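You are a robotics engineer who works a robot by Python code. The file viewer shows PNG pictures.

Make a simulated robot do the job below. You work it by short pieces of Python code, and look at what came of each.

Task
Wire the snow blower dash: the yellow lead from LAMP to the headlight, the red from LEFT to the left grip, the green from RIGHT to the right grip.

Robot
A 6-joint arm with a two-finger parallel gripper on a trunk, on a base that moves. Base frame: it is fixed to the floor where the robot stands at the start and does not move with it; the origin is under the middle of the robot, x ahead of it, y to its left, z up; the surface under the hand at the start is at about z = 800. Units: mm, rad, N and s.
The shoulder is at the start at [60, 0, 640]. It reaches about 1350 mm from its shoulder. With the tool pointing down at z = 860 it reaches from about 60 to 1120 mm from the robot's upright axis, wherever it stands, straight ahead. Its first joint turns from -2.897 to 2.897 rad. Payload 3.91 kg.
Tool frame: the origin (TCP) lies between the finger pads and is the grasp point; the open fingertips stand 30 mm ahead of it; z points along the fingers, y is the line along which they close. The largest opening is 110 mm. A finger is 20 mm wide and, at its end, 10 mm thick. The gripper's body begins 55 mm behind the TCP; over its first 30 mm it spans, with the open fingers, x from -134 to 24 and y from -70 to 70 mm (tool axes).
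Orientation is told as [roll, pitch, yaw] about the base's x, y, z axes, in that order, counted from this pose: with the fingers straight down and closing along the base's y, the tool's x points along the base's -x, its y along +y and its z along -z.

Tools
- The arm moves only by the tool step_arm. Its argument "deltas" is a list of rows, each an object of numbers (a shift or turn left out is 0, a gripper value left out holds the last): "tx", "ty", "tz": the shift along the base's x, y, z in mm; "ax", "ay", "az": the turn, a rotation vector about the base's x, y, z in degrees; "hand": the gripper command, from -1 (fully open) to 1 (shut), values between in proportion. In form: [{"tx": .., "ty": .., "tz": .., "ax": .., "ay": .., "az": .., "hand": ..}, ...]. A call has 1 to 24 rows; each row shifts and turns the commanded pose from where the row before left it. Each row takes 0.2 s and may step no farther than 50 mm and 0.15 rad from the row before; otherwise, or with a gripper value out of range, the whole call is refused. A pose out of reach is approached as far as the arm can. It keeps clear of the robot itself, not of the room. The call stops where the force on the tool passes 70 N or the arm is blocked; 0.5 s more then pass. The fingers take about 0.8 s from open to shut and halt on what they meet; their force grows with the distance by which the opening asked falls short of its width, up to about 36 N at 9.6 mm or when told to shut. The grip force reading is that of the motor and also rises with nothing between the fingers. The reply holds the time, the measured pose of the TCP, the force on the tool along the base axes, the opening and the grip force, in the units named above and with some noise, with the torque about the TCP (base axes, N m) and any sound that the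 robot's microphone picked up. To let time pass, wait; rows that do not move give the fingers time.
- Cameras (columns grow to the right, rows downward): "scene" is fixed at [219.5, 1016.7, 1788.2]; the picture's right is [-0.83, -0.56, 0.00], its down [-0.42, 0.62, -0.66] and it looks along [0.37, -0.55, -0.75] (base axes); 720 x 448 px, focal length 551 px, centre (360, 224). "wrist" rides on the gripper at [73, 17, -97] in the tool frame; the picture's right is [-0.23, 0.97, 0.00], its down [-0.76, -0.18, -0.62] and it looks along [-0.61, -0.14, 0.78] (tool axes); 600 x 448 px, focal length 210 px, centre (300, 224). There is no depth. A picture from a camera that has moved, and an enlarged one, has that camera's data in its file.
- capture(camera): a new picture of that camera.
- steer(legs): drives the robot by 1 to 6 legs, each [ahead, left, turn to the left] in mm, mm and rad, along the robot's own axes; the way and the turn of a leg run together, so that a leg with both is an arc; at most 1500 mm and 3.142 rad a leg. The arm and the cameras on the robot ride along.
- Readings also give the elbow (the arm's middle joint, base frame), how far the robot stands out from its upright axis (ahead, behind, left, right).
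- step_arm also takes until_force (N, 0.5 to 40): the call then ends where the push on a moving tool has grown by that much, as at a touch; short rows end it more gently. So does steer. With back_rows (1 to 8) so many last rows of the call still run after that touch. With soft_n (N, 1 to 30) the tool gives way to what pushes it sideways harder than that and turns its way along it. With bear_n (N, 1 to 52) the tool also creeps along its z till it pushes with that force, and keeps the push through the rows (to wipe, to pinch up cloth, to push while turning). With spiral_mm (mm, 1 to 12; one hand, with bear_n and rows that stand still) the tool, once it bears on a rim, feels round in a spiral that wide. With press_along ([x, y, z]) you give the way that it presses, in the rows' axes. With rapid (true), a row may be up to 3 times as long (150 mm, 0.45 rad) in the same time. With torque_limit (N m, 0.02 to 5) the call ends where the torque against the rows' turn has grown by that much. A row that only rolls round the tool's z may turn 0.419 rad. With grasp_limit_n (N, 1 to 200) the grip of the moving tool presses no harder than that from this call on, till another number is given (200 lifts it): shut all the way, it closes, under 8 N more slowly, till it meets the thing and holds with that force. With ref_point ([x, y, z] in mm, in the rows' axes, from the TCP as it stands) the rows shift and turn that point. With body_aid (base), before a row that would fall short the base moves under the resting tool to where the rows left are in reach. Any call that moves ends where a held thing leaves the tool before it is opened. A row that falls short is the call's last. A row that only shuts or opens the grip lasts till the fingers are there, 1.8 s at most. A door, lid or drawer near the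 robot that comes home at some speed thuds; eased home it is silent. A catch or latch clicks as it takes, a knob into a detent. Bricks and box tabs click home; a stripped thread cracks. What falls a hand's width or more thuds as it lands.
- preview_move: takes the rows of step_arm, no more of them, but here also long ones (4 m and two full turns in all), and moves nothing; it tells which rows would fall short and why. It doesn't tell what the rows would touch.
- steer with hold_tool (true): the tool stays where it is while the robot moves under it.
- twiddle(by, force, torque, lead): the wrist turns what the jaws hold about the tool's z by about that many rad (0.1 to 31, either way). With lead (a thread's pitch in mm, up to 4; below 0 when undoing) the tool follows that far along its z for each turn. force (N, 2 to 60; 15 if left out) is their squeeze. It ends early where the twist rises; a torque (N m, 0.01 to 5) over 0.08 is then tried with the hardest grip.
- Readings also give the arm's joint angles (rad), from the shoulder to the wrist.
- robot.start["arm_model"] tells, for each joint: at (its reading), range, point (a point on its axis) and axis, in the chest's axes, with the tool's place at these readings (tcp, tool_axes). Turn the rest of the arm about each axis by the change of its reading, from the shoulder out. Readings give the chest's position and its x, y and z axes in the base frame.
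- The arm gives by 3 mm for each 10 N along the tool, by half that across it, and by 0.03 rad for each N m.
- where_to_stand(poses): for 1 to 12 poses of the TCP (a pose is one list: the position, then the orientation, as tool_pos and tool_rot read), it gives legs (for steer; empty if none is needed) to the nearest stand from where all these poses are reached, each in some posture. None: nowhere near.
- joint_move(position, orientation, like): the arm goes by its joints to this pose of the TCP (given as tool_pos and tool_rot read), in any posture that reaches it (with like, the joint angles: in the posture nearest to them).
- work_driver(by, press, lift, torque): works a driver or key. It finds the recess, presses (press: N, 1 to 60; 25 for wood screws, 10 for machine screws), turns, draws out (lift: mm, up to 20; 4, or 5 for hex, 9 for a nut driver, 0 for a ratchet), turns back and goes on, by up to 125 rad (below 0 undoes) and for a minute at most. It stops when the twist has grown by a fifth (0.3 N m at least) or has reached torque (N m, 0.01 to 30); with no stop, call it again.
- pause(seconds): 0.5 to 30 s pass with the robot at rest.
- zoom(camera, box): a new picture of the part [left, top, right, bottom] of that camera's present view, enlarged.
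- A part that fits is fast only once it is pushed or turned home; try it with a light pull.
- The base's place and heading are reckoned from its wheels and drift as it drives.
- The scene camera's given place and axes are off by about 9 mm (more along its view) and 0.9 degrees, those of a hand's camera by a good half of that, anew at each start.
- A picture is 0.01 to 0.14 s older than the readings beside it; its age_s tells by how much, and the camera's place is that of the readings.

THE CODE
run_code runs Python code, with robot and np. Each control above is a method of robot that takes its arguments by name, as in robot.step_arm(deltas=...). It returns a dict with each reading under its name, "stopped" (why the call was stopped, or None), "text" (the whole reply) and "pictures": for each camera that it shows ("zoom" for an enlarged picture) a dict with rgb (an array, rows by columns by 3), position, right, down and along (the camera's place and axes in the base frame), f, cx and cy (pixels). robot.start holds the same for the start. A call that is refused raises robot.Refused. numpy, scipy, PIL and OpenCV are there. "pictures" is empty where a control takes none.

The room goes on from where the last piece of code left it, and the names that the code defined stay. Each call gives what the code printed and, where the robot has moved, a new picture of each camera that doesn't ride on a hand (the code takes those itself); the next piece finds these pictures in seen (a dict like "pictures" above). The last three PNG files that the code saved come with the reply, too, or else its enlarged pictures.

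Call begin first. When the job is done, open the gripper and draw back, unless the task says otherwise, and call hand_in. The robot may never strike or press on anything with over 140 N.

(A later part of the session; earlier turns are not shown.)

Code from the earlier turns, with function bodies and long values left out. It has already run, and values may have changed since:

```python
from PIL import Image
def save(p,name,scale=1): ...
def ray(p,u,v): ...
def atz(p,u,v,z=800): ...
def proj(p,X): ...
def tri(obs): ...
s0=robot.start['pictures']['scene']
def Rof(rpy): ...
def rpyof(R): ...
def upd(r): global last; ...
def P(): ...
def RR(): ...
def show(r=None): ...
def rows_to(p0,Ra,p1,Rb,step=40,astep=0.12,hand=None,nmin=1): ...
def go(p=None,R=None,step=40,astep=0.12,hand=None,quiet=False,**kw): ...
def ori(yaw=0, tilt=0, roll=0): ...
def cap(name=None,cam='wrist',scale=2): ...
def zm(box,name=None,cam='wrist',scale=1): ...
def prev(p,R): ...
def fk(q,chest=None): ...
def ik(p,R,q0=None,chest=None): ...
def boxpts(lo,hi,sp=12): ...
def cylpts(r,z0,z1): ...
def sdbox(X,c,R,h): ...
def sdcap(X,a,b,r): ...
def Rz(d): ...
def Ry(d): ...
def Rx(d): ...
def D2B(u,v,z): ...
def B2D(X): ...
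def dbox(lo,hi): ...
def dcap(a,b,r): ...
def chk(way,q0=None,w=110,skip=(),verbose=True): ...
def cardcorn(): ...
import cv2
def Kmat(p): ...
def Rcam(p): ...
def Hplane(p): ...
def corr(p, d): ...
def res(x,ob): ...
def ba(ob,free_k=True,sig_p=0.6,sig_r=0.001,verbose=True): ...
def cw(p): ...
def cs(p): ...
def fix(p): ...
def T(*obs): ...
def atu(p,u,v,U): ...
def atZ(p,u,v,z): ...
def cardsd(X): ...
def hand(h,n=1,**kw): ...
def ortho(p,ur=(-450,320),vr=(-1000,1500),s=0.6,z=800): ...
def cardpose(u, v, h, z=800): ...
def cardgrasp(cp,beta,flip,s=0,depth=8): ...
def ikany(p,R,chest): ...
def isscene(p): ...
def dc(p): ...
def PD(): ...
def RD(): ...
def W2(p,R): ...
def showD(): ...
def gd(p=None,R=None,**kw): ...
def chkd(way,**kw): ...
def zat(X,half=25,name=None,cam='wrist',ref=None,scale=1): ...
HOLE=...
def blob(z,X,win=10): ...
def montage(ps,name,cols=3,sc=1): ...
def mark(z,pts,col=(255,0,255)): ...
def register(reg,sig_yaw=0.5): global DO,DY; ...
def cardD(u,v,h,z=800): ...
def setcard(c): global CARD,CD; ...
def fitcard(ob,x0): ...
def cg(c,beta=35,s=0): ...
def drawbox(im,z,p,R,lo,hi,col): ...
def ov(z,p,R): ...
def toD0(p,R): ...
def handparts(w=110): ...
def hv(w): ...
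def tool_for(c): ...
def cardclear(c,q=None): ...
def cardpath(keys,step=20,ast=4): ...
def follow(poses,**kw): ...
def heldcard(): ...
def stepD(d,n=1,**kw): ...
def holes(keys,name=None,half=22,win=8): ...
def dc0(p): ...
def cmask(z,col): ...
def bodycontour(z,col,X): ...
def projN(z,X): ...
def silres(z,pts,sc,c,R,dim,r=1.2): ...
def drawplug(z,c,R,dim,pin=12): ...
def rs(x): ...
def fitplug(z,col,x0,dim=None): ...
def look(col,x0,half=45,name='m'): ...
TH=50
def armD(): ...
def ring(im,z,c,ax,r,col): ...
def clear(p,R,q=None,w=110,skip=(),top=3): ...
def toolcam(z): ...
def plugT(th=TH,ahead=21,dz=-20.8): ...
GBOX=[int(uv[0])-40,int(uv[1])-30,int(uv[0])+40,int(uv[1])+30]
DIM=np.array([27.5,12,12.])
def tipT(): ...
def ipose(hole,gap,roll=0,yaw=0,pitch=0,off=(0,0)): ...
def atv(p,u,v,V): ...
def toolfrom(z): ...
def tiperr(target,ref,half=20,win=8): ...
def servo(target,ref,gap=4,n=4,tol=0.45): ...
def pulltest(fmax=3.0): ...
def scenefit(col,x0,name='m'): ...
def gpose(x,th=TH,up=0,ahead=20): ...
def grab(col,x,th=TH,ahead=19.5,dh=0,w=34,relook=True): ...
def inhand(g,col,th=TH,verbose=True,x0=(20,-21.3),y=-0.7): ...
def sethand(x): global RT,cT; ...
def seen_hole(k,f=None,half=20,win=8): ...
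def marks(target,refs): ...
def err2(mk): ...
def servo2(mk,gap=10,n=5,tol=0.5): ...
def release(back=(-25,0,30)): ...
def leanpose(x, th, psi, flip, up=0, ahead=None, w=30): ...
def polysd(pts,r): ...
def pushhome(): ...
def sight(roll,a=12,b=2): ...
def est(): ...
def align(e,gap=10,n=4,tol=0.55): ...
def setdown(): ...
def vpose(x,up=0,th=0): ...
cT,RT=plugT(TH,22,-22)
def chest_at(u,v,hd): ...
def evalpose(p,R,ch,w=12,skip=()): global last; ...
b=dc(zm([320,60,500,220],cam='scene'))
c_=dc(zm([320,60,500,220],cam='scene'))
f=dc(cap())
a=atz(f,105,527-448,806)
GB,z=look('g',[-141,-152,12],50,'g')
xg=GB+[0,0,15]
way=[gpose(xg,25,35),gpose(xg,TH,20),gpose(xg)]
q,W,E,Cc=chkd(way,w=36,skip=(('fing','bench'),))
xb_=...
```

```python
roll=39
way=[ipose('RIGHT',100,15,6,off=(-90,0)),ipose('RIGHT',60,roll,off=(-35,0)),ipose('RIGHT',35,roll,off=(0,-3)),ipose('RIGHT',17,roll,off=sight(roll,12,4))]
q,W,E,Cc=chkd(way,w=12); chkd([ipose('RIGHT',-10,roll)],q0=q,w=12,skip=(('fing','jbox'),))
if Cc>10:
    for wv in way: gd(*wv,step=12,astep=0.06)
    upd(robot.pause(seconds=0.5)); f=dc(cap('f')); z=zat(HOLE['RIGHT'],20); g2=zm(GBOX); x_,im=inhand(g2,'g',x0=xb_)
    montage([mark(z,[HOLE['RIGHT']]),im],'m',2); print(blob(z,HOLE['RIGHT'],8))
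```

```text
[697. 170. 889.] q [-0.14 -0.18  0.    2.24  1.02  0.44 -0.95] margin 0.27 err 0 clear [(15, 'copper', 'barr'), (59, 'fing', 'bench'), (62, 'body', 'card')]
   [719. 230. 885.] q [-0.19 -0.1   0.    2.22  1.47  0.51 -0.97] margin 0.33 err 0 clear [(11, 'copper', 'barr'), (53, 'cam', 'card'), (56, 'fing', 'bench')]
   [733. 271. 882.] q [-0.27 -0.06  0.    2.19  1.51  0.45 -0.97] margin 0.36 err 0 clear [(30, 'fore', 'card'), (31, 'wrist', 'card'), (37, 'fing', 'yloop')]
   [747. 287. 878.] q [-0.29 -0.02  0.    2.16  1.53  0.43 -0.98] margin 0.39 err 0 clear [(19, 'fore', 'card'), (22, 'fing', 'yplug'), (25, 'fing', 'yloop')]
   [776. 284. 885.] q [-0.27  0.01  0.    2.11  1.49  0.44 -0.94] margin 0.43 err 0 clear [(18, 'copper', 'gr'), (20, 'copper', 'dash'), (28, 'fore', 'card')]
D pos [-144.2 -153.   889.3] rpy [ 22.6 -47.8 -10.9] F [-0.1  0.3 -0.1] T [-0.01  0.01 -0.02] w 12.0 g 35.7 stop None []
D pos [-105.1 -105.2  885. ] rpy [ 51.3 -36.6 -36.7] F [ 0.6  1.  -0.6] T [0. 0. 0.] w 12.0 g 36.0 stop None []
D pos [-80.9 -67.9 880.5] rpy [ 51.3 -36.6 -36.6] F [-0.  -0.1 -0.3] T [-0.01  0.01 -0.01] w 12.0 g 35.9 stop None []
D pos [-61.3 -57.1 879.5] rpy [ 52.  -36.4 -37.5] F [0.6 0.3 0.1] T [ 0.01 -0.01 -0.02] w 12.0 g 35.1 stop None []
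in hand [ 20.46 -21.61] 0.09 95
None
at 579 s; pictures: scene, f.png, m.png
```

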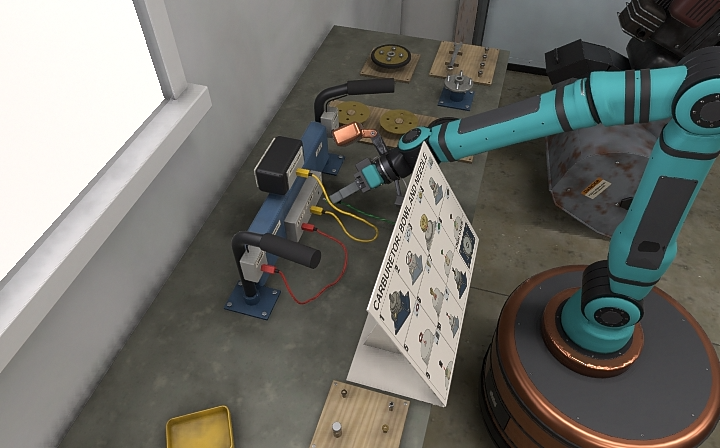

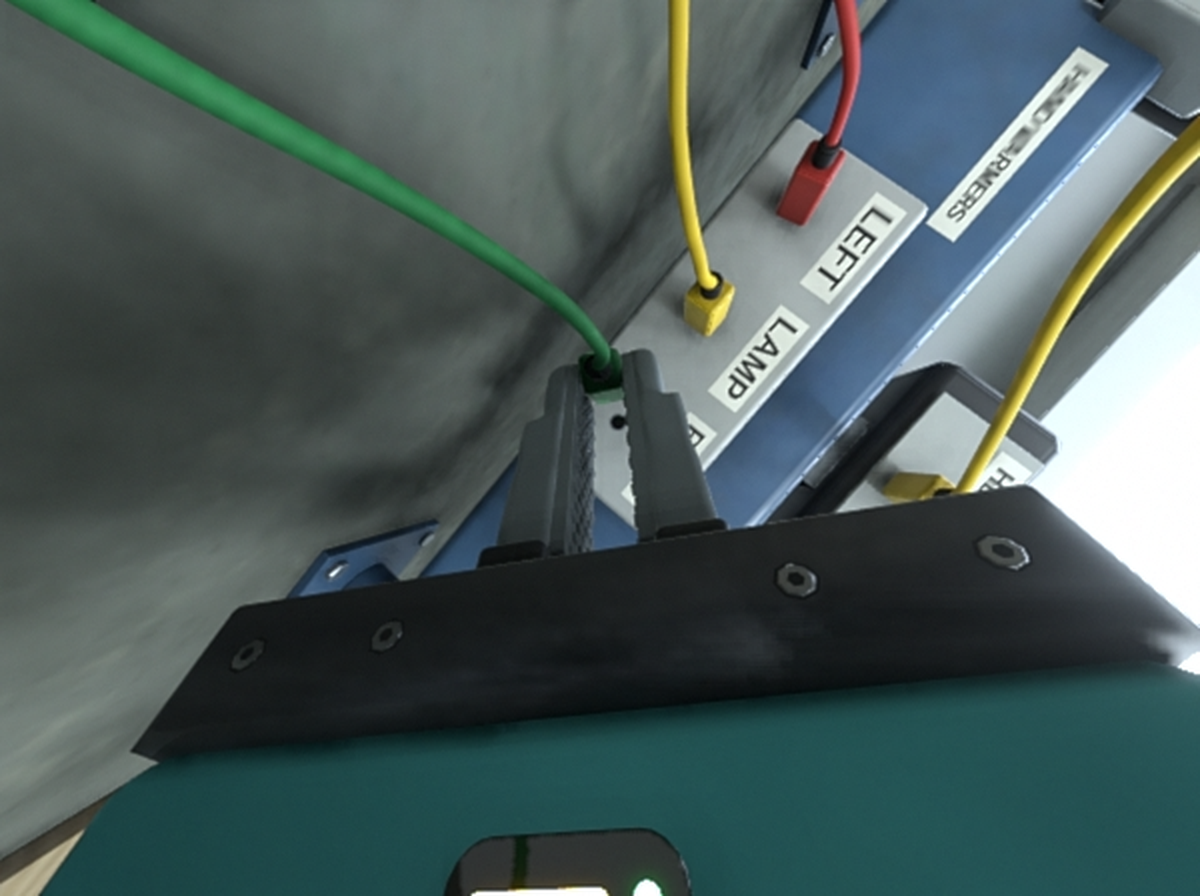

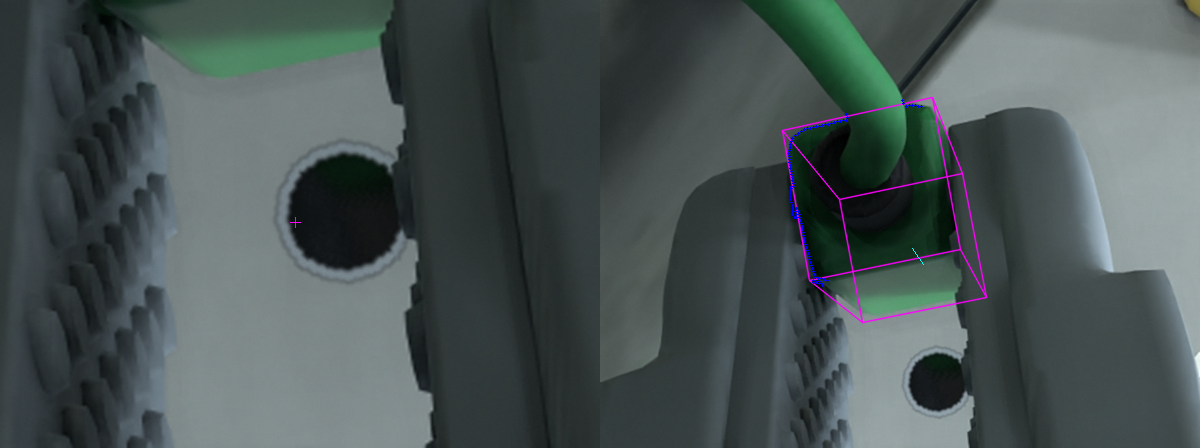

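```python
def tiperr_px(z,k,u,v):
    p,R=toolfrom(z); o,d=ray(z,u,v); Hh=o+d*(HOLE[k][0]-o[0])/d[0]; e=p+R@tipT()-Hh; print('tip-hole',e,'seen',Hh-HOLE[k],'axis',np.degrees((R@RT[:,0])[1:])); return e
e=tiperr_px(z,'RIGHT',343.5,211)
H=align(e,12,n=3)
def sceneaxis(k):
    sB=zat(np.array(HOLE[k])-[7,0,0],20,cam='scene',ref=dc(s0))
    b=blob(sB,HOLE[k],6); off=np.array(b[:2])-proj(sB,HOLE[k]) if b else np.zeros(2); print(b)
    im=np.array(sB['rgb']).copy(); a0,a1=[tuple((proj(sB,np.array(HOLE[k])+[d,0,0])+off).astype(int)) for d in(0,-60)]; cv2.line(im,a0,a1,(0,255,255),1)
    Image.fromarray(im).resize((1080,672),Image.LANCZOS).save('m.png')
sceneaxis('RIGHT'); print(est()-H)
```

```text
tip-hole [-16.69   8.76  -7.02] seen [0.   2.25 1.67] axis [-0.26  0.15]
  tip-hole [-16.69   8.76  -7.02]
D pos [-57.1 -67.3 886.4] rpy [ 52.  -36.4 -37.5] F [-0.6 -0.3 -0.6] T [0.03 0.   0.01] w 12.0 g 35.4 stop None []
  tip-hole [-13.1   -1.9   -1.06]
D pos [-56.  -66.5 886.7] rpy [ 52.  -36.5 -37.5] F [-0.6  0.3 -1.3] T [0.01 0.02 0.01] w 12.0 g 36.0 stop None []
  tip-hole [-11.7   -0.42   0.38]
D pos [-56.7 -65.1 887.3] rpy [ 52.  -36.5 -37.5] F [-0.4  0.2  0.1] T [-0.01  0.03  0.  ] w 12.0 g 36.0 stop None []
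(np.float64(322.585308056872), np.float64(210.59004739336493), np.float64(3.4146713093387326))
[-11.97   1.15   0.34]
at 583 s; pictures: scene, m.png
```

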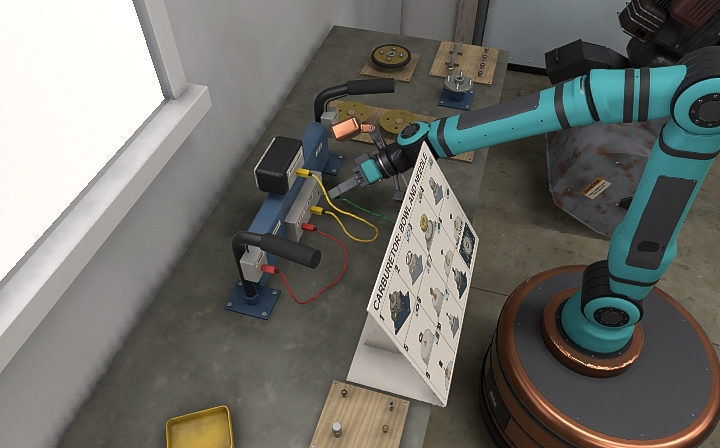

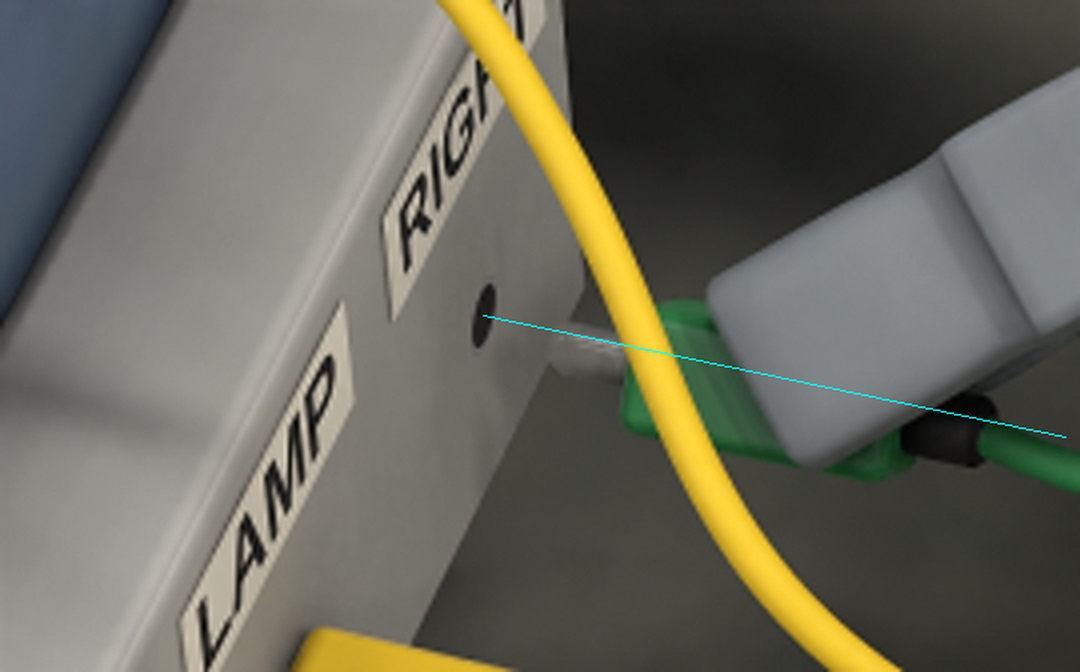

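```python
stepD([1,-1.2,0.5],1)
r=stepD([16,0,0],16,until_force=5); upd(robot.pause(seconds=0.5)); showD(); print(est()-H)
sceneaxis('RIGHT')
```

```text
D pos [-54.  -66.2 887.4] rpy [ 52.  -36.4 -37.4] F [-0.5 -0.8  0.3] T [ 0.01 -0.01  0.  ] w 12.0 g 35.9 stop None []
D pos [-45.9 -67.2 887.2] rpy [ 51.7 -36.2 -37. ] F [ 2.5 -0.  -1.7] T [-0.04  0.05 -0.01] w 12.0 g 35.7 stop stopped in row 12: the force on the tool changed by as much as was asked; the commanded pose now lies on the row's line, as far along as the tool got []
D pos [-45.9 -67.2 887.2] rpy [ 51.6 -36.2 -37.1] F [ 2.4  0.3 -1.5] T [-0.01  0.02 -0.02] w 12.0 g 35.7 stop None []
[-0.45 -0.9  -0.22]
None
at 587 s; pictures: scene, m.png
```

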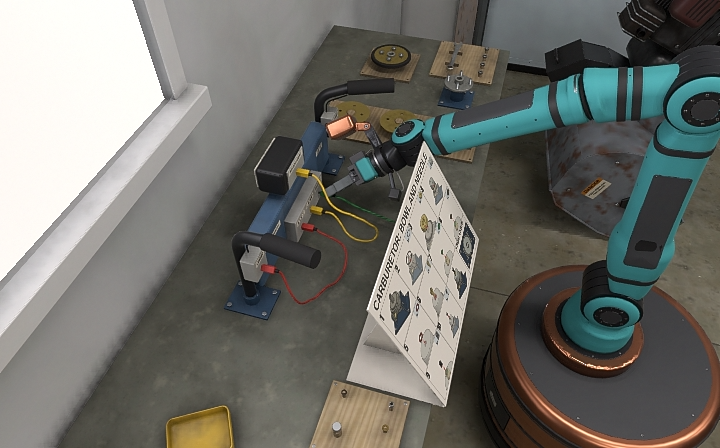

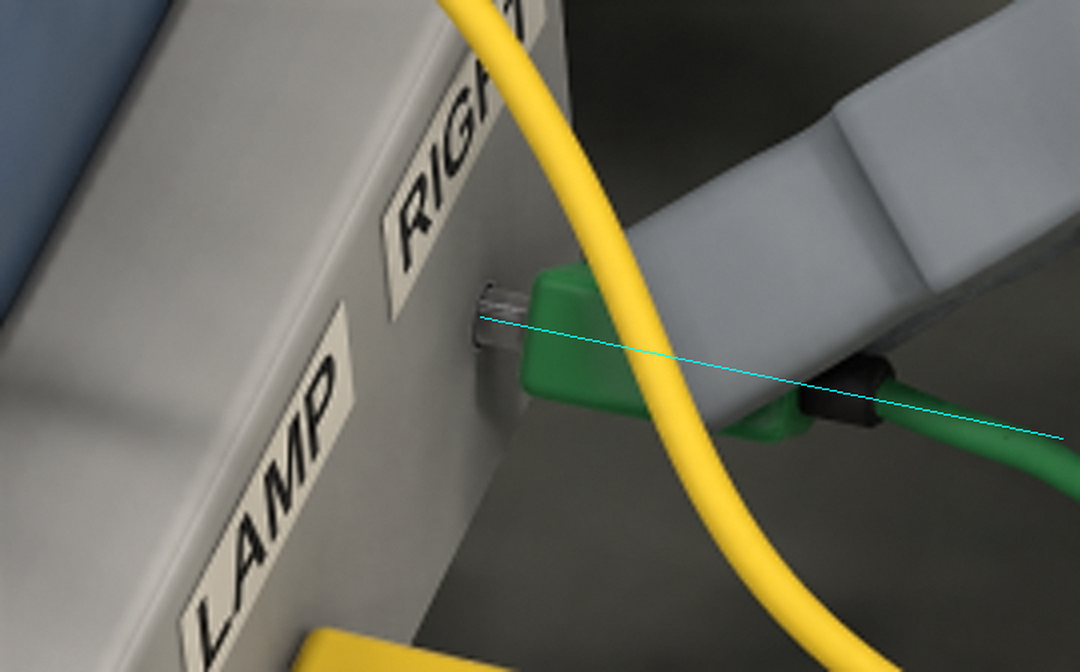

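```python
stepD([0.5,0,-0.3],1)
r=stepD([14,0,0],14,until_force=20); upd(robot.pause(seconds=0.5)); showD()
sC=zat([-10,-55,867],20,cam='scene',ref=dc(s0)); g2=zm(GBOX); x_,im=inhand(g2,'g',x0=xb_); montage([sC,im],'m',2)
```

```text
D pos [-45.9 -67.1 887.2] rpy [ 51.6 -36.2 -37.1] F [-0.5 -0.6 -1.8] T [-0.03  0.07 -0.04] w 12.0 g 35.5 stop None []
D pos [-38.5 -67.1 886.5] rpy [ 51.6 -36.  -37. ] F [-3.5  1.4 -2.1] T [0.01 0.11 0.13] w 12.0 g 36.0 stop stopped in row 14: the force on the tool changed by as much as was asked; the commanded pose now lies on the row's line, as far along as the tool got ['heard: snap']
D pos [-38.5 -67.1 886.5] rpy [ 51.6 -36.  -37. ] F [-2.6  0.5 -1.6] T [0.03 0.12 0.09] w 12.0 g 35.9 stop None []
in hand [ 20.45 -21.6 ] 0.11 113
at 591 s; pictures: scene, m.png
```

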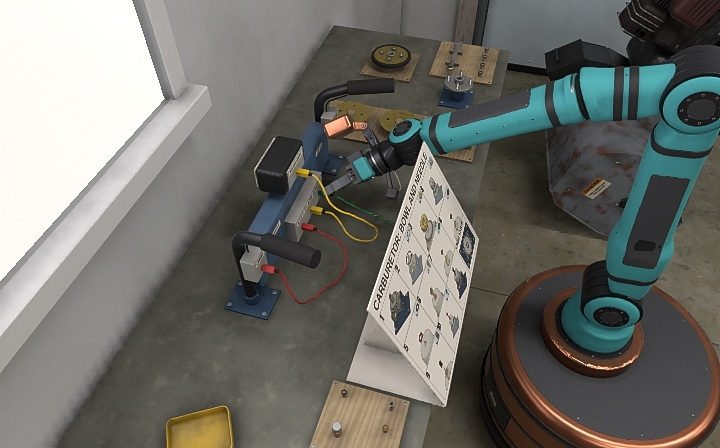

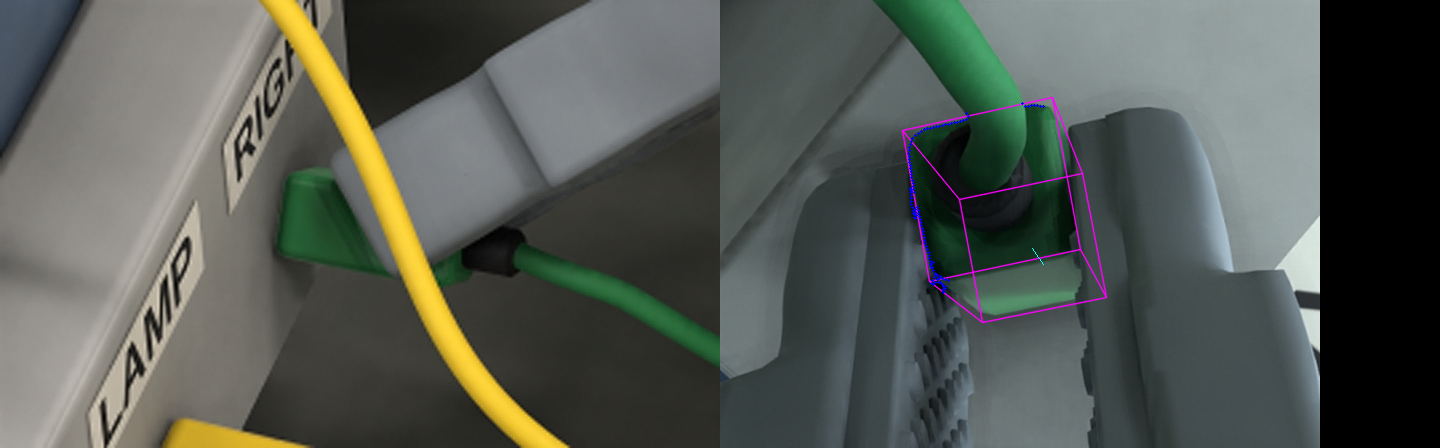

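```python
Rr=RD(); p0=PD()
way=[(p0+[-20,-12,18],Rr),([-110,-118,915],Rx(18)@ori(0,50)),([-220,-200,915],Rx(5)@ori(5,40)),([-265,-245,900],ori(0,15))]
q,W,E,Cc=chkd(way,w=32)
release((-20,-12,18))
if Cc>10:
    for wv in way[1:]: gd(*wv,step=15,astep=0.07)
    upd(robot.pause(seconds=0.5)); f=dc(cap('f')); sC=zat([-10,-55,867],20,cam='scene',ref=dc(s0)); save(sC,'m.png')
```

```text
[757. 267. 904.] q [-0.25 -0.04  0.    2.12  1.4   0.47 -0.85] margin 0.44 err 0 clear [(15, 'copper', 'barr'), (29, 'fing', 'jbox'), (32, 'copper', 'gr')]
   [719. 215. 915.] q [-0.25 -0.15  0.    2.17  0.81  0.34 -0.57] margin 0.4 err 0 clear [(13, 'copper', 'barr'), (37, 'wrist', 'card'), (40, 'fore', 'card')]
   [638. 105. 915.] q [-0.07 -0.3   0.    2.23  0.49  0.6  -0.61] margin 0.33 err 0 clear [(17, 'copper', 'barr'), (52, 'body', 'card'), (71, 'cam', 'card')]
   [608.  48. 900.] q [-0.04 -0.25  0.    2.14  0.08  1.   -0.29] margin 0.35 err 0 clear [(25, 'copper', 'barr'), (80, 'fing', 'bench'), (81, 'body', 'card')]
  pull -0.1 [-0.6  1.3 -1.7] []
  pull -0.1 [-0.5  0.5 -1.3] []
  pull -0.0 [ 2.   1.  -5.1] []
  pull -0.1 [ 5.6  3.1 -2.6] []
D pos [-38.5 -67.1 886.6] rpy [ 51.5 -36.  -36.9] F [-7.4  0.9 -2.7] T [-0.05  0.22  0.18] w 12.0 g 35.6 stop None []
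D pos [-38.  -67.4 886.2] rpy [ 51.4 -36.  -36.7] F [-0.7  0.4  0.2] T [0.   0.   0.01] w 31.6 g 0.0 stop None []
D pos [-56.7 -78.9 906.1] rpy [ 51.6 -36.5 -37.3] F [1.2 0.4 0.9] T [-0.02 -0.02  0.02] w 31.6 g 0.1 stop None []
D pos [-110.3 -117.4  913.1] rpy [ 27.4 -46.8 -20.5] F [ 0.5 -0.1  0. ] T [-0.02 -0.    0.01] w 31.6 g 0.0 stop None []
D pos [-219.6 -200.1  916.8] rpy [  6.2 -40.3   1. ] F [ 0.4 -0.2  0.1] T [-0.    0.02 -0.01] w 31.6 g 0.1 stop None []
D pos [-265.8 -244.9  899.6] rpy [ -0.1 -15.    0.2] F [-0.5  0.1 -0.6] T [ 0.04 -0.   -0.04] w 31.6 g 0.1 stop None []
at 605 s; pictures: scene, f.png, m.png
```

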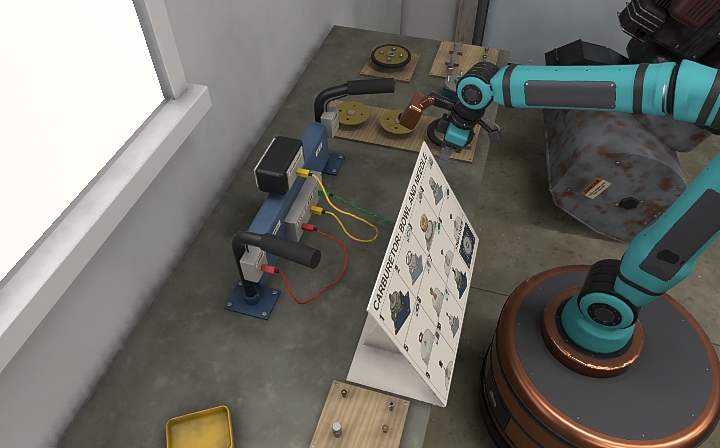

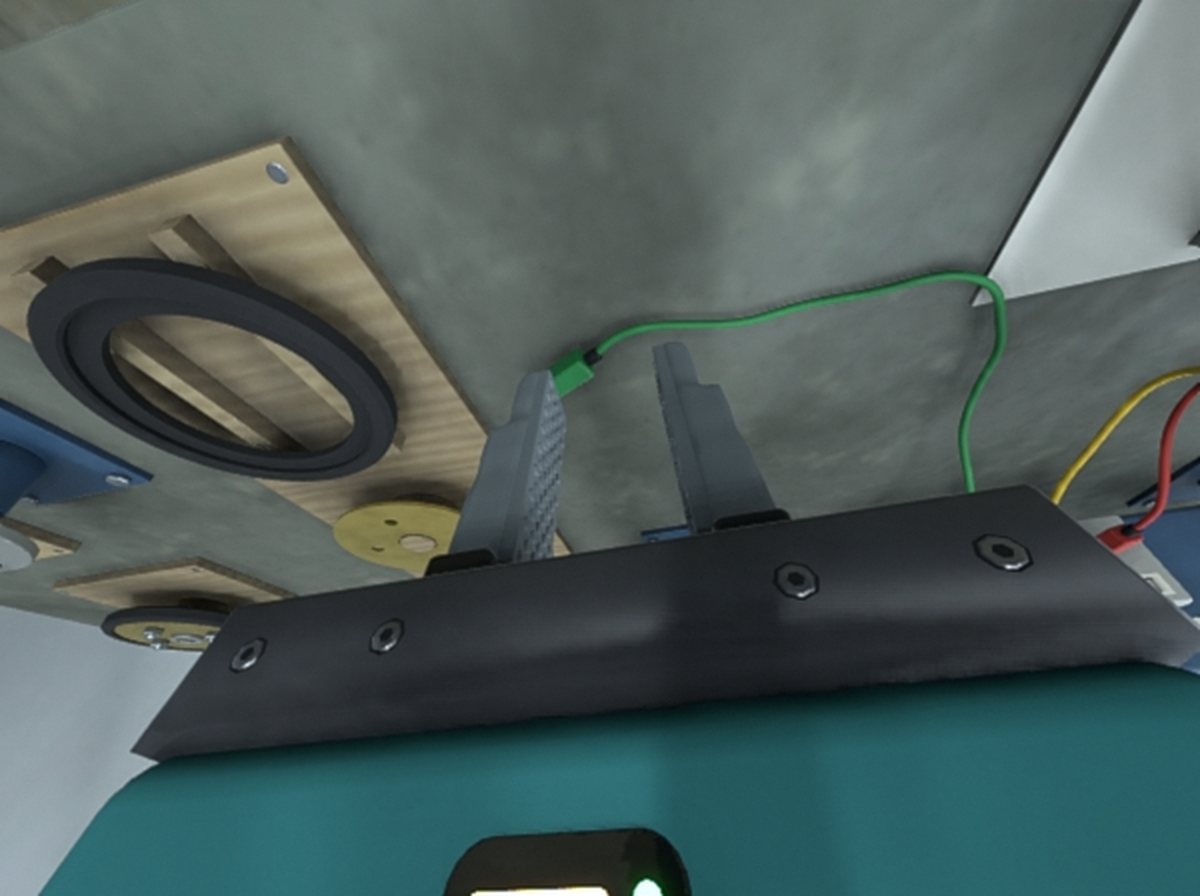

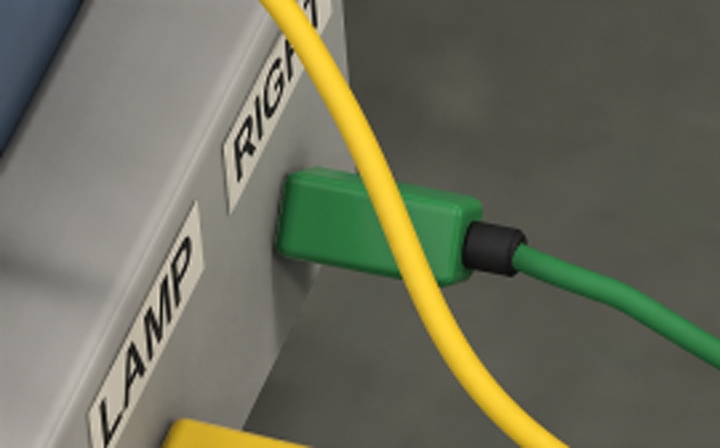

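```python
import inspect
showD()
f=cap('f')
print(HOLE)
```

```text
D pos [-265.7 -244.8  899.5] rpy [ -0.2 -15.    0.2] F [-0.1 -0.3 -0.2] T [ 0.02 -0.01  0.01] w 31.6 g 0.1 stop None []
{'HEAD': [22, 0, 978.7], 'LAMP': [0, 0, 867.3], 'LEFT': [0, 55, 867.3], 'RIGHT': [0, -55, 867.3], 'GL': [12.5, 228.5, 930], 'GR': [12.5, -229, 930]}
at 605 s; pictures: f.png
```

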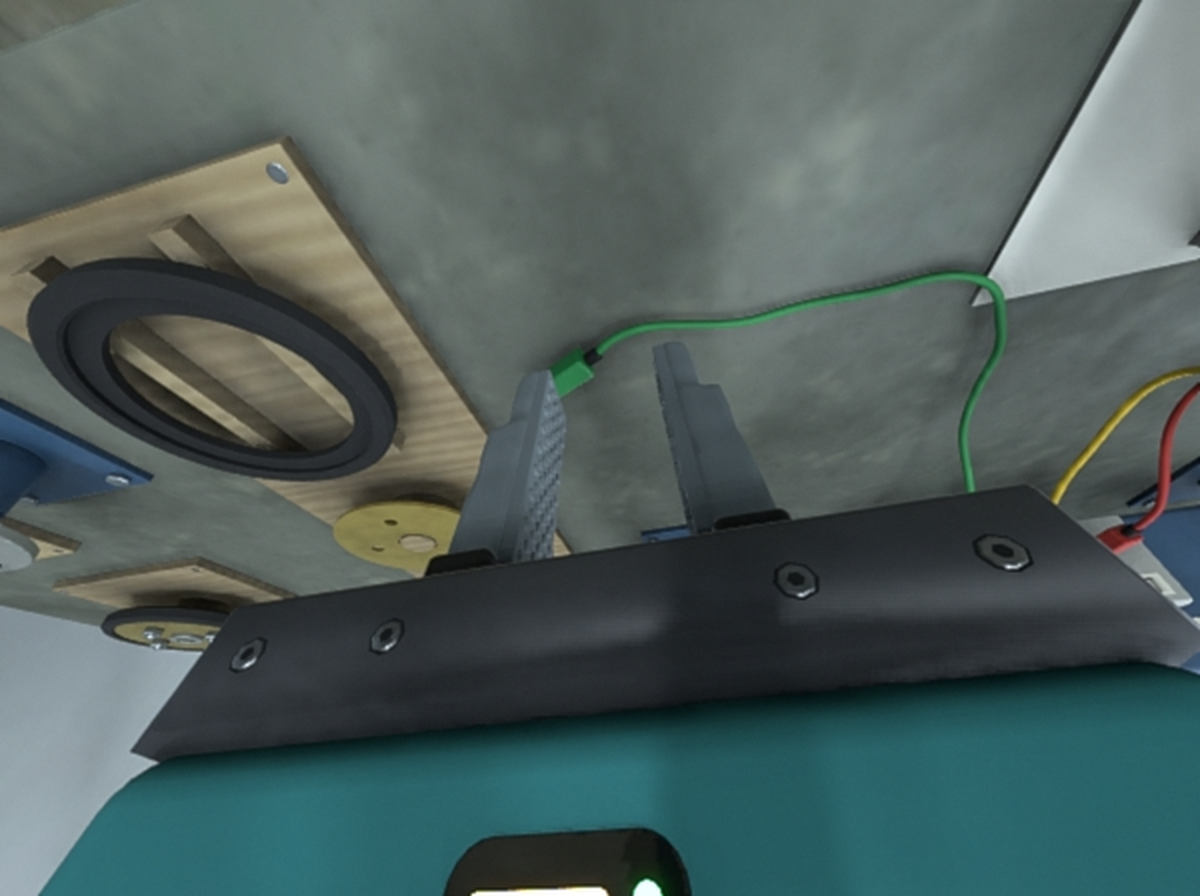

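```python
way=[(np.array([-262,-248,895.]),ori(-15,20)),(np.array([-250,-250,880.]),ori(-30,25))]
r=chkd(way,w=34); print(r)
```

```text
   [612.  46. 895.] q [-0.07 -0.27  0.    2.17 -0.02  0.89  0.04] margin 0.39 err 0 clear [(39, 'copper', 'barr'), (66, 'fing', 'bench'), (79, 'fing', 'pull2')]
   [624.  48. 880.] q [-0.13 -0.25  0.    2.21 -0.21  0.79  0.46] margin 0.36 err 0 clear [(37, 'copper', 'barr'), (49, 'fing', 'bench'), (66, 'fing', 'pull2')]
(array([-0.13, -0.25,  0.  ,  2.21, -0.21,  0.79,  0.46]), 0.36, 0, 37)
at 605 s; pictures: none, as the robot has not moved
```

```python
for p,R in way: gd(p,R,step=12,astep=0.07,hand=hv(34))
upd(robot.pause(seconds=0.5))
f=cap('f'); fd=dc(f)
hsv=cv2.cvtColor(np.asarray(f['rgb']),cv2.COLOR_RGB2HSV).astype(int)
z=zat([-210,-265,806],50,'m')
```

```text
D pos [-260.3 -248.   896.5] rpy [  0.2 -20.  -15.1] F [-1.   0.4  0. ] T [ 0.02 -0.03 -0.01] w 34.0 g 0.1 stop None []
D pos [-251.  -250.6  878.6] rpy [  0.4 -24.9 -30. ] F [ 0.2  0.1 -0.6] T [-0.02 -0.02 -0.01] w 34.0 g 0.0 stop None []
at 608 s; pictures: scene, f.png, m.png
```

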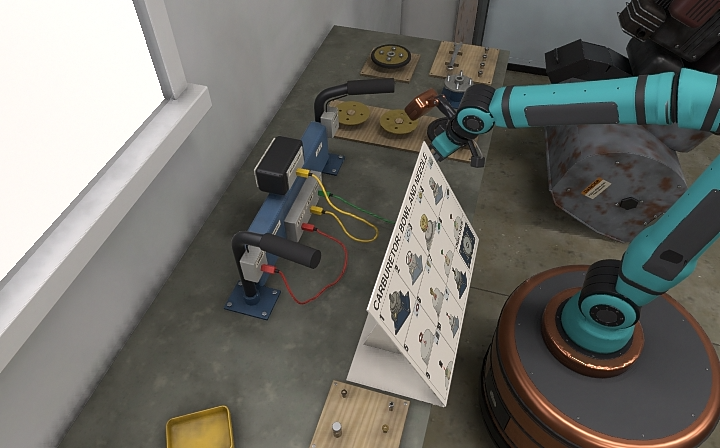

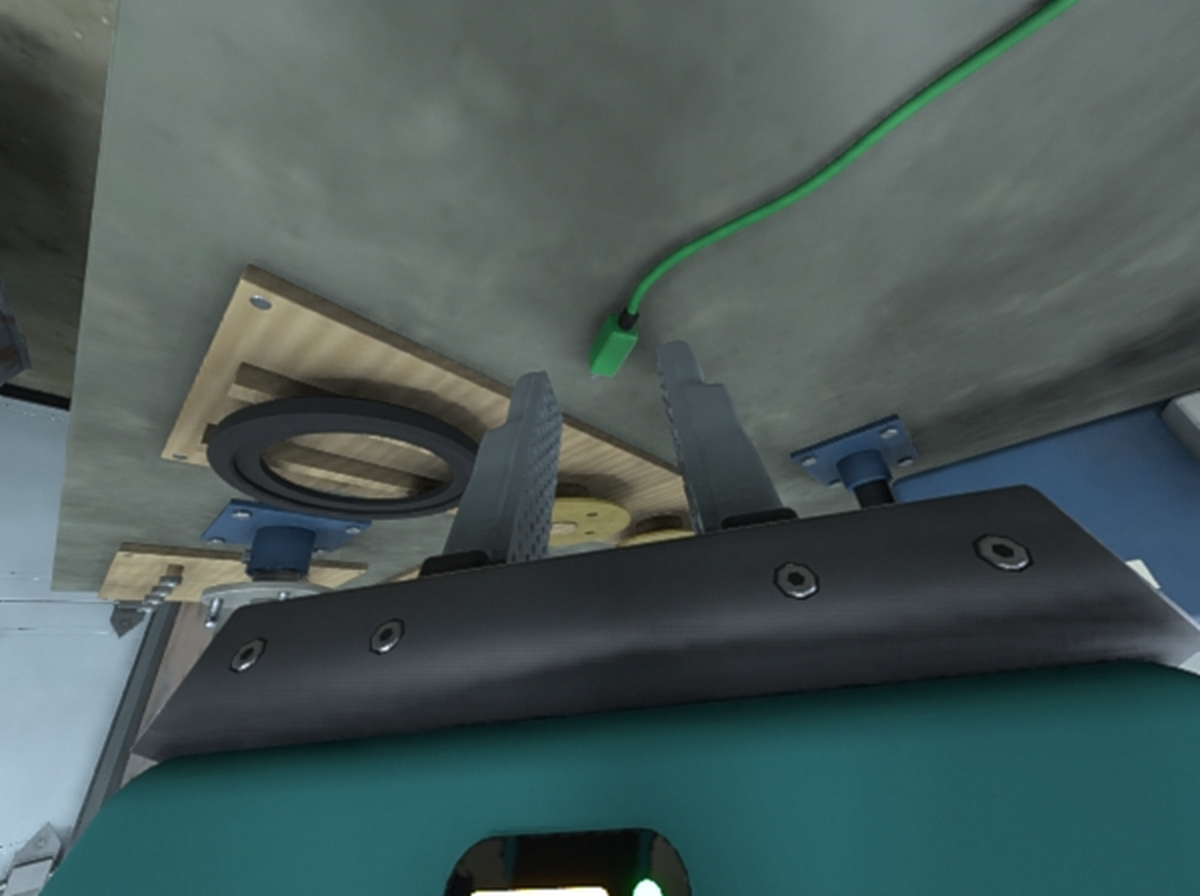

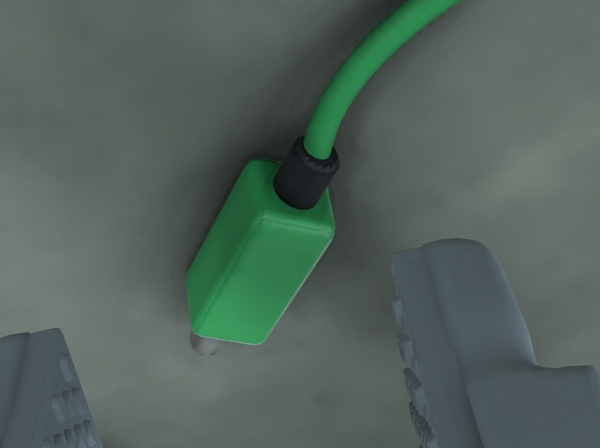

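```python
print(atz(z,260,260,806))
c=atz(z,260,260,806)
x,z=look('g',[c[0],c[1],-60])
for dh in (0,10,15,20):
    print('dh',dh)
    xg=[x[0],x[1],x[2]+dh]
    r=chkd([gpose(xg,25,35),gpose(xg,TH,20,21),gpose(xg,TH,0,21)],w=34,skip=('bench',))
```

```text
[-208.52 -273.97  806.  ]
plug [-209.83 -273.57  -63.69] fit 0.12
dh 0
   [655.  52. 867.] q [-0.21 -0.13  0.    2.13 -0.46  0.96  1.25] margin 0.37 err 0 clear [(30, 'copper', 'barr'), (55, 'cam', 'card'), (62, 'fing', 'pull')]
   [655.  53. 847.] q [-0.35 -0.14  0.    2.28 -1.08  0.92  1.81] margin 0.29 err 0 clear [(-17, 'wrist', 'card'), (-7, 'fore', 'card'), (50, 'fing', 'pull')]
   [655.  53. 827.] q [-0.35 -0.12  0.    2.3  -1.11  0.9   1.86] margin 0.27 err 0 clear [(-17, 'wrist', 'card'), (-7, 'fore', 'card'), (44, 'cam', 'card')]
dh 10
   [653.  49. 867.] q [-0.19 -0.16  0.    2.15 -0.41  0.89  1.04] margin 0.37 err 0 clear [(26, 'copper', 'barr'), (58, 'cam', 'card'), (58, 'fing', 'pull')]
   [652.  50. 847.] q [-0.31 -0.18  0.    2.32 -1.12  0.76  1.7 ] margin 0.25 err 0 clear [(5, 'wrist', 'card'), (15, 'fore', 'card'), (47, 'fing', 'pull')]
   [652.  50. 827.] q [-0.31 -0.17  0.    2.34 -1.16  0.75  1.76] margin 0.22 err 0 clear [(2, 'wrist', 'card'), (11, 'fore', 'card'), (41, 'fing', 'pull')]
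dh 15
   [652.  48. 867.] q [-0.17 -0.17  0.    2.16 -0.38  0.85  0.93] margin 0.37 err 0 clear [(23, 'copper', 'barr'), (54, 'fing', 'pull'), (57, 'fing', 'pull2')]
   [651.  48. 847.] q [-0.29 -0.21  0.    2.34 -1.12  0.68  1.63] margin 0.23 err 0 clear [(19, 'wrist', 'card'), (28, 'fore', 'card'), (46, 'fing', 'pull')]
   [651.  48. 827.] q [-0.29 -0.19  0.    2.36 -1.17  0.66  1.7 ] margin 0.2 err 0 clear [(15, 'wrist', 'card'), (24, 'fore', 'card'), (39, 'fing', 'pull')]
dh 20
   [651.  46. 867.] q [-0.16 -0.18  0.    2.17 -0.34  0.82  0.81] margin 0.37 err 0 clear [(20, 'copper', 'barr'), (53, 'fing', 'pull'), (56, 'fing', 'pull2')]
   [650.  47. 847.] q [-0.26 -0.23  0.    2.35 -1.12  0.6   1.56] margin 0.21 err 0 clear [(29, 'copper', 'barr'), (51, 'fing', 'pull'), (55, 'fing', 'pull2')]
   [650.  47. 827.] q [-0.26 -0.21  0.    2.38 -1.19  0.58  1.63] margin 0.19 err 0 clear [(28, 'wrist', 'card'), (38, 'fing', 'pull'), (38, 'fore', 'card')]
at 609 s; pictures: scene, m.png
```

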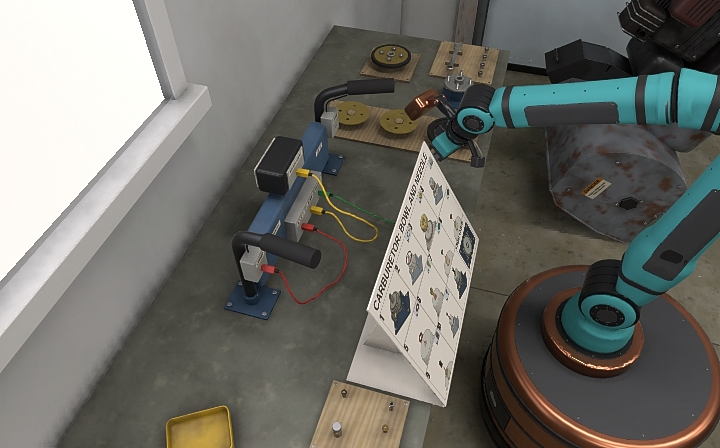

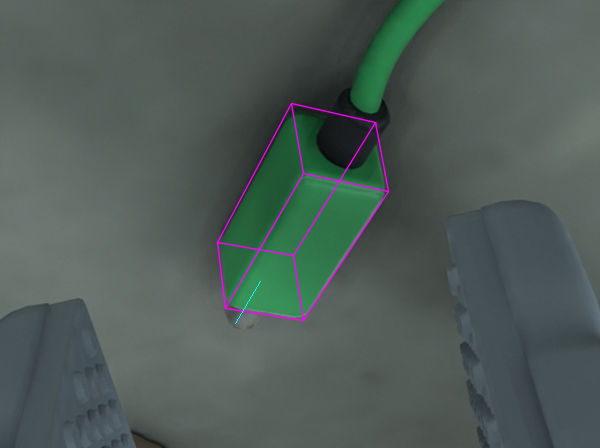

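```python
xg=[x[0],x[1],x[2]+4]
xt=[-218,-265,-22]
r=chkd([gpose(xg,25,20,11),gpose(xg,25,0,11),gpose(xt,25,2,11),gpose(xt,25,25,11),gpose(xt,TH,20,21),gpose(xt,TH,0,21)],w=34,skip=('bench',))
print(gpose(xg,25,0,11)[0], gpose(x,TH,0,21)[0])
```

```text
[661.  45. 852.] q [-0.19 -0.13  0.    2.15 -0.45  0.9   1.17] margin 0.36 err 0 clear [(29, 'copper', 'barr'), (54, 'fing', 'pull'), (58, 'fing', 'pull2')]
   [661.  45. 832.] q [-0.19 -0.11  0.    2.18 -0.46  0.86  1.19] margin 0.39 err 0 clear [(41, 'fing', 'pull'), (42, 'copper', 'barr'), (53, 'wrist', 'card')]
   [648.  44. 834.] q [-0.09 -0.19  0.    2.24 -0.12  0.66  0.24] margin 0.33 err 0 clear [(36, 'copper', 'barr'), (40, 'fing', 'pull'), (53, 'fing', 'pull2')]
   [648.  44. 857.] q [-0.09 -0.2   0.    2.21 -0.11  0.71  0.23] margin 0.34 err 0 clear [(29, 'copper', 'barr'), (48, 'fing', 'pull'), (55, 'fing', 'pull2')]
   [638.  45. 847.] q [-0.12 -0.3   0.    2.41 -0.75  0.23  0.87] margin 0.15 err 0.1 clear [(42, 'copper', 'barr'), (48, 'fing', 'pull'), (56, 'fing', 'pull2')]
   [638.  45. 827.] q [-0.12 -0.28  0.    2.44 -0.91  0.2   1.03] margin 0.13 err 0 clear [(44, 'fing', 'pull'), (54, 'body', 'pull2'), (56, 'body', 'pull')]
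[-215.38 -264.08  831.62] [-219.14 -254.75  827.14]
at 609 s; pictures: none, as the robot has not moved
```

```python
for xt in ([-208,-272,-35],[-208,-272,-40],[-200,-272,-38]):
    print(xt)
    r=chkd([gpose(xt,25,25,11),gpose(xt,TH,20,21),gpose(xt,TH,0,21),gpose(xt,TH,15,21)],w=34,skip=('bench',))
```

```text
[-208, -272, -35]
   [660.  43. 857.] q [-0.12 -0.17  0.    2.18 -0.26  0.75  0.59] margin 0.37 err 0 clear [(15, 'copper', 'barr'), (43, 'fing', 'pull'), (50, 'fing', 'pull2')]
   [650.  46. 847.] q [-0.21 -0.25  0.    2.37 -1.09  0.44  1.39] margin 0.19 err 0.1 clear [(26, 'copper', 'barr'), (43, 'fing', 'pull'), (50, 'fing', 'pull2')]
   [650.  46. 827.] q [-0.21 -0.23  0.    2.4  -1.17  0.42  1.49] margin 0.17 err 0 clear [(38, 'fing', 'pull'), (51, 'fing', 'pull2'), (51, 'wrist', 'card')]
   [650.  46. 842.] q [-0.21 -0.25  0.    2.38 -1.11  0.44  1.41] margin 0.18 err 0 clear [(40, 'fing', 'pull'), (51, 'fing', 'pull2'), (53, 'wrist', 'card')]
[-208, -272, -40]
   [660.  44. 857.] q [-0.14 -0.17  0.    2.18 -0.31  0.78  0.72] margin 0.37 err 0 clear [(17, 'copper', 'barr'), (43, 'fing', 'pull'), (50, 'fing', 'pull2')]
   [651.  47. 847.] q [-0.24 -0.24  0.    2.36 -1.12  0.53  1.5 ] margin 0.2 err 0.1 clear [(25, 'copper', 'barr'), (43, 'fing', 'pull'), (50, 'fing', 'pull2')]
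   [651.  47. 827.] q [-0.24 -0.22  0.    2.39 -1.19  0.51  1.58] margin 0.18 err 0 clear [(37, 'wrist', 'card'), (39, 'fing', 'pull'), (46, 'fore', 'card')]
   [651.  47. 842.] q [-0.24 -0.23  0.    2.37 -1.13  0.53  1.52] margin 0.19 err 0 clear [(38, 'wrist', 'card'), (40, 'fing', 'pull'), (48, 'fore', 'card')]
[-200, -272, -38]
   [668.  46. 857.] q [-0.14 -0.16  0.    2.17 -0.3   0.77  0.67] margin 0.37 err 0 clear [(10, 'copper', 'barr'), (43, 'fing', 'pull'), (50, 'fing', 'pull2')]
   [658.  49. 847.] q [-0.23 -0.23  0.    2.36 -1.11  0.5   1.46] margin 0.21 err 0.1 clear [(18, 'copper', 'barr'), (43, 'fing', 'pull'), (50, 'fing', 'pull2')]
   [658.  49. 827.] q [-0.23 -0.21  0.    2.38 -1.19  0.48  1.55] margin 0.19 err 0 clear [(39, 'fing', 'pull'), (40, 'wrist', 'card'), (49, 'fore', 'card')]
   [658.  49. 842.] q [-0.23 -0.22  0.    2.36 -1.13  0.49  1.49] margin 0.19 err 0 clear [(40, 'fing', 'pull'), (41, 'wrist', 'card'), (51, 'fore', 'card')]
at 609 s; pictures: none, as the robot has not moved
```

```python
xx=grab('g',x,th=25,ahead=11,dh=4,w=34)
f=cap('f')
```

```text
D pos [-215.4 -262.5  850.7] rpy [ -0.1 -25.  -60. ] F [-0.6  0.5 -0.2] T [-0.01  0.01  0.01] w 34.0 g 0.1 stop None []
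plug [-210.01 -270.56  -63.83] fit 0.24
D pos [-215.9 -261.   837.6] rpy [ -0.2 -25.1 -59.8] F [-0.3  0.3  0.1] T [ 0.02  0.   -0.01] w 34.0 g 0.0 stop None []
D pos [-216.  -261.   837.5] rpy [ -0.2 -25.1 -59.8] F [0.1 0.6 0.1] T [-0.   -0.01  0.  ] w 34.0 g 0.0 stop None []
D pos [-216.6 -261.7  831.6] rpy [ -0.2 -25.1 -59.8] F [ 0.3 -0.7  0.6] T [-0.02  0.01  0.01] w 34.1 g 0.5 stop stopped in row 8: the force on the tool changed by as much as was asked; the commanded pose now lies on the row's line, as far along as the tool got []
D pos [-216.2 -261.5  833. ] rpy [ -0.2 -25.1 -59.8] F [-0.8 -0.2 -0.2] T [-0.02 -0.01 -0.02] w 34.0 g 0.0 stop None []
D pos [-215.7 -261.7  832.7] rpy [ -0.4 -24.8 -59.6] F [-0.1  0.  -0.4] T [-0.02  0.01  0.  ] w 11.9 g 36.4 stop None []
at 617 s; pictures: scene, g.png, f.png
```

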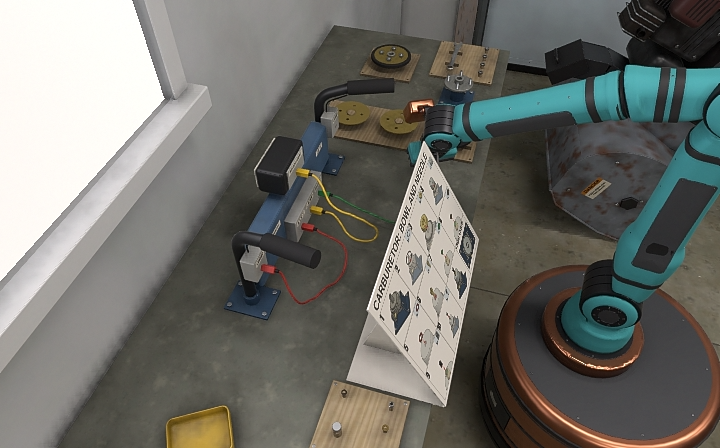

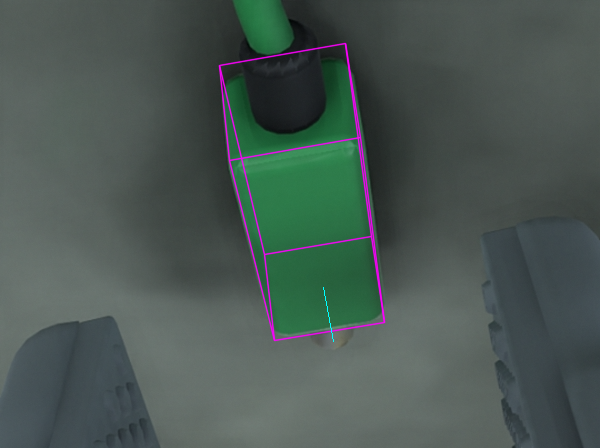

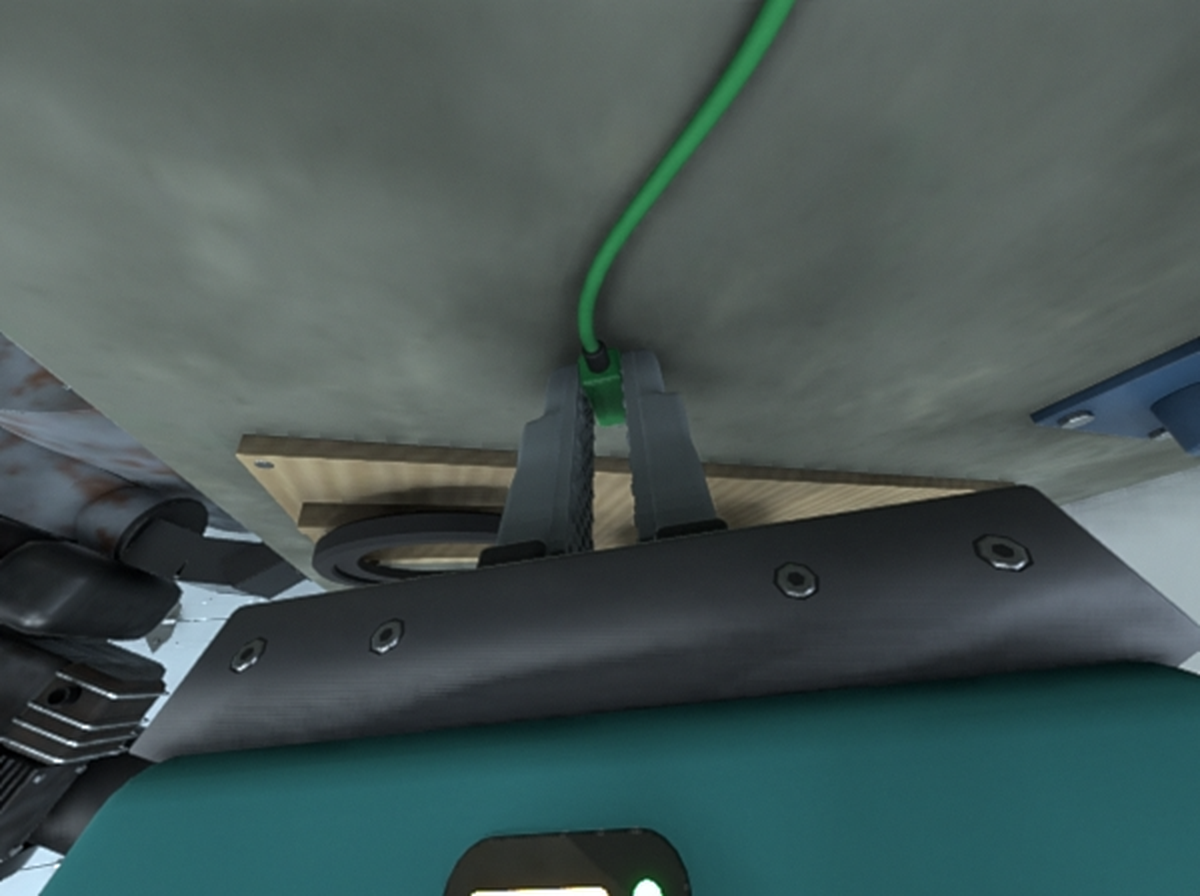

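```python
z0=PD()[2]
stepD([0,0,3],2)
xt=[-210,-264,-30]
p,R=gpose(xt,25,0,11); p[2]=z0+3
gd(p,R,step=5,astep=0.05)
stepD([0,0,z0-PD()[2]-0.3],3,until_force=2.5)
upd(robot.step_arm(deltas=[dict(hand=hv(w)) for w in (12,16,22,28,34,34)])); showD()
stepD([-4,2,14],4)
x,z=look('g',xt)
f=cap('f')
```

```text
D pos [-216.3 -263.2  835.4] rpy [ -0.4 -24.8 -59.6] F [ 0.  -0.2 -0.7] T [-0.03  0.01  0.  ] w 11.9 g 35.8 stop None []
D pos [-219.  -258.5  837.3] rpy [  0.5 -25.4 -30. ] F [-0.9  0.1  0. ] T [ 0.    0.   -0.01] w 11.9 g 36.0 stop None []
D pos [-220.  -258.3  831.4] rpy [  0.5 -25.4 -30. ] F [-0.4  0.4  1.2] T [ 0.04 -0.01  0.01] w 11.9 g 35.6 stop stopped in row 3: the force on the tool changed by as much as was asked; the commanded pose now lies on the row's line, as far along as the tool got []
D pos [-219.4 -258.1  831. ] rpy [  0.5 -25.2 -30.2] F [0.5 0.  0.4] T [0.01 0.05 0.02] w 33.3 g 0.0 stop None []
D pos [-224.  -256.3  846.6] rpy [  0.5 -25.2 -30.2] F [-0.3  0.1 -0.8] T [-0.   -0.01 -0.02] w 33.3 g 0.1 stop None []
plug [-210.1  -264.97  -28.72] fit 0.05
at 626 s; pictures: scene, m.png, f.png
```

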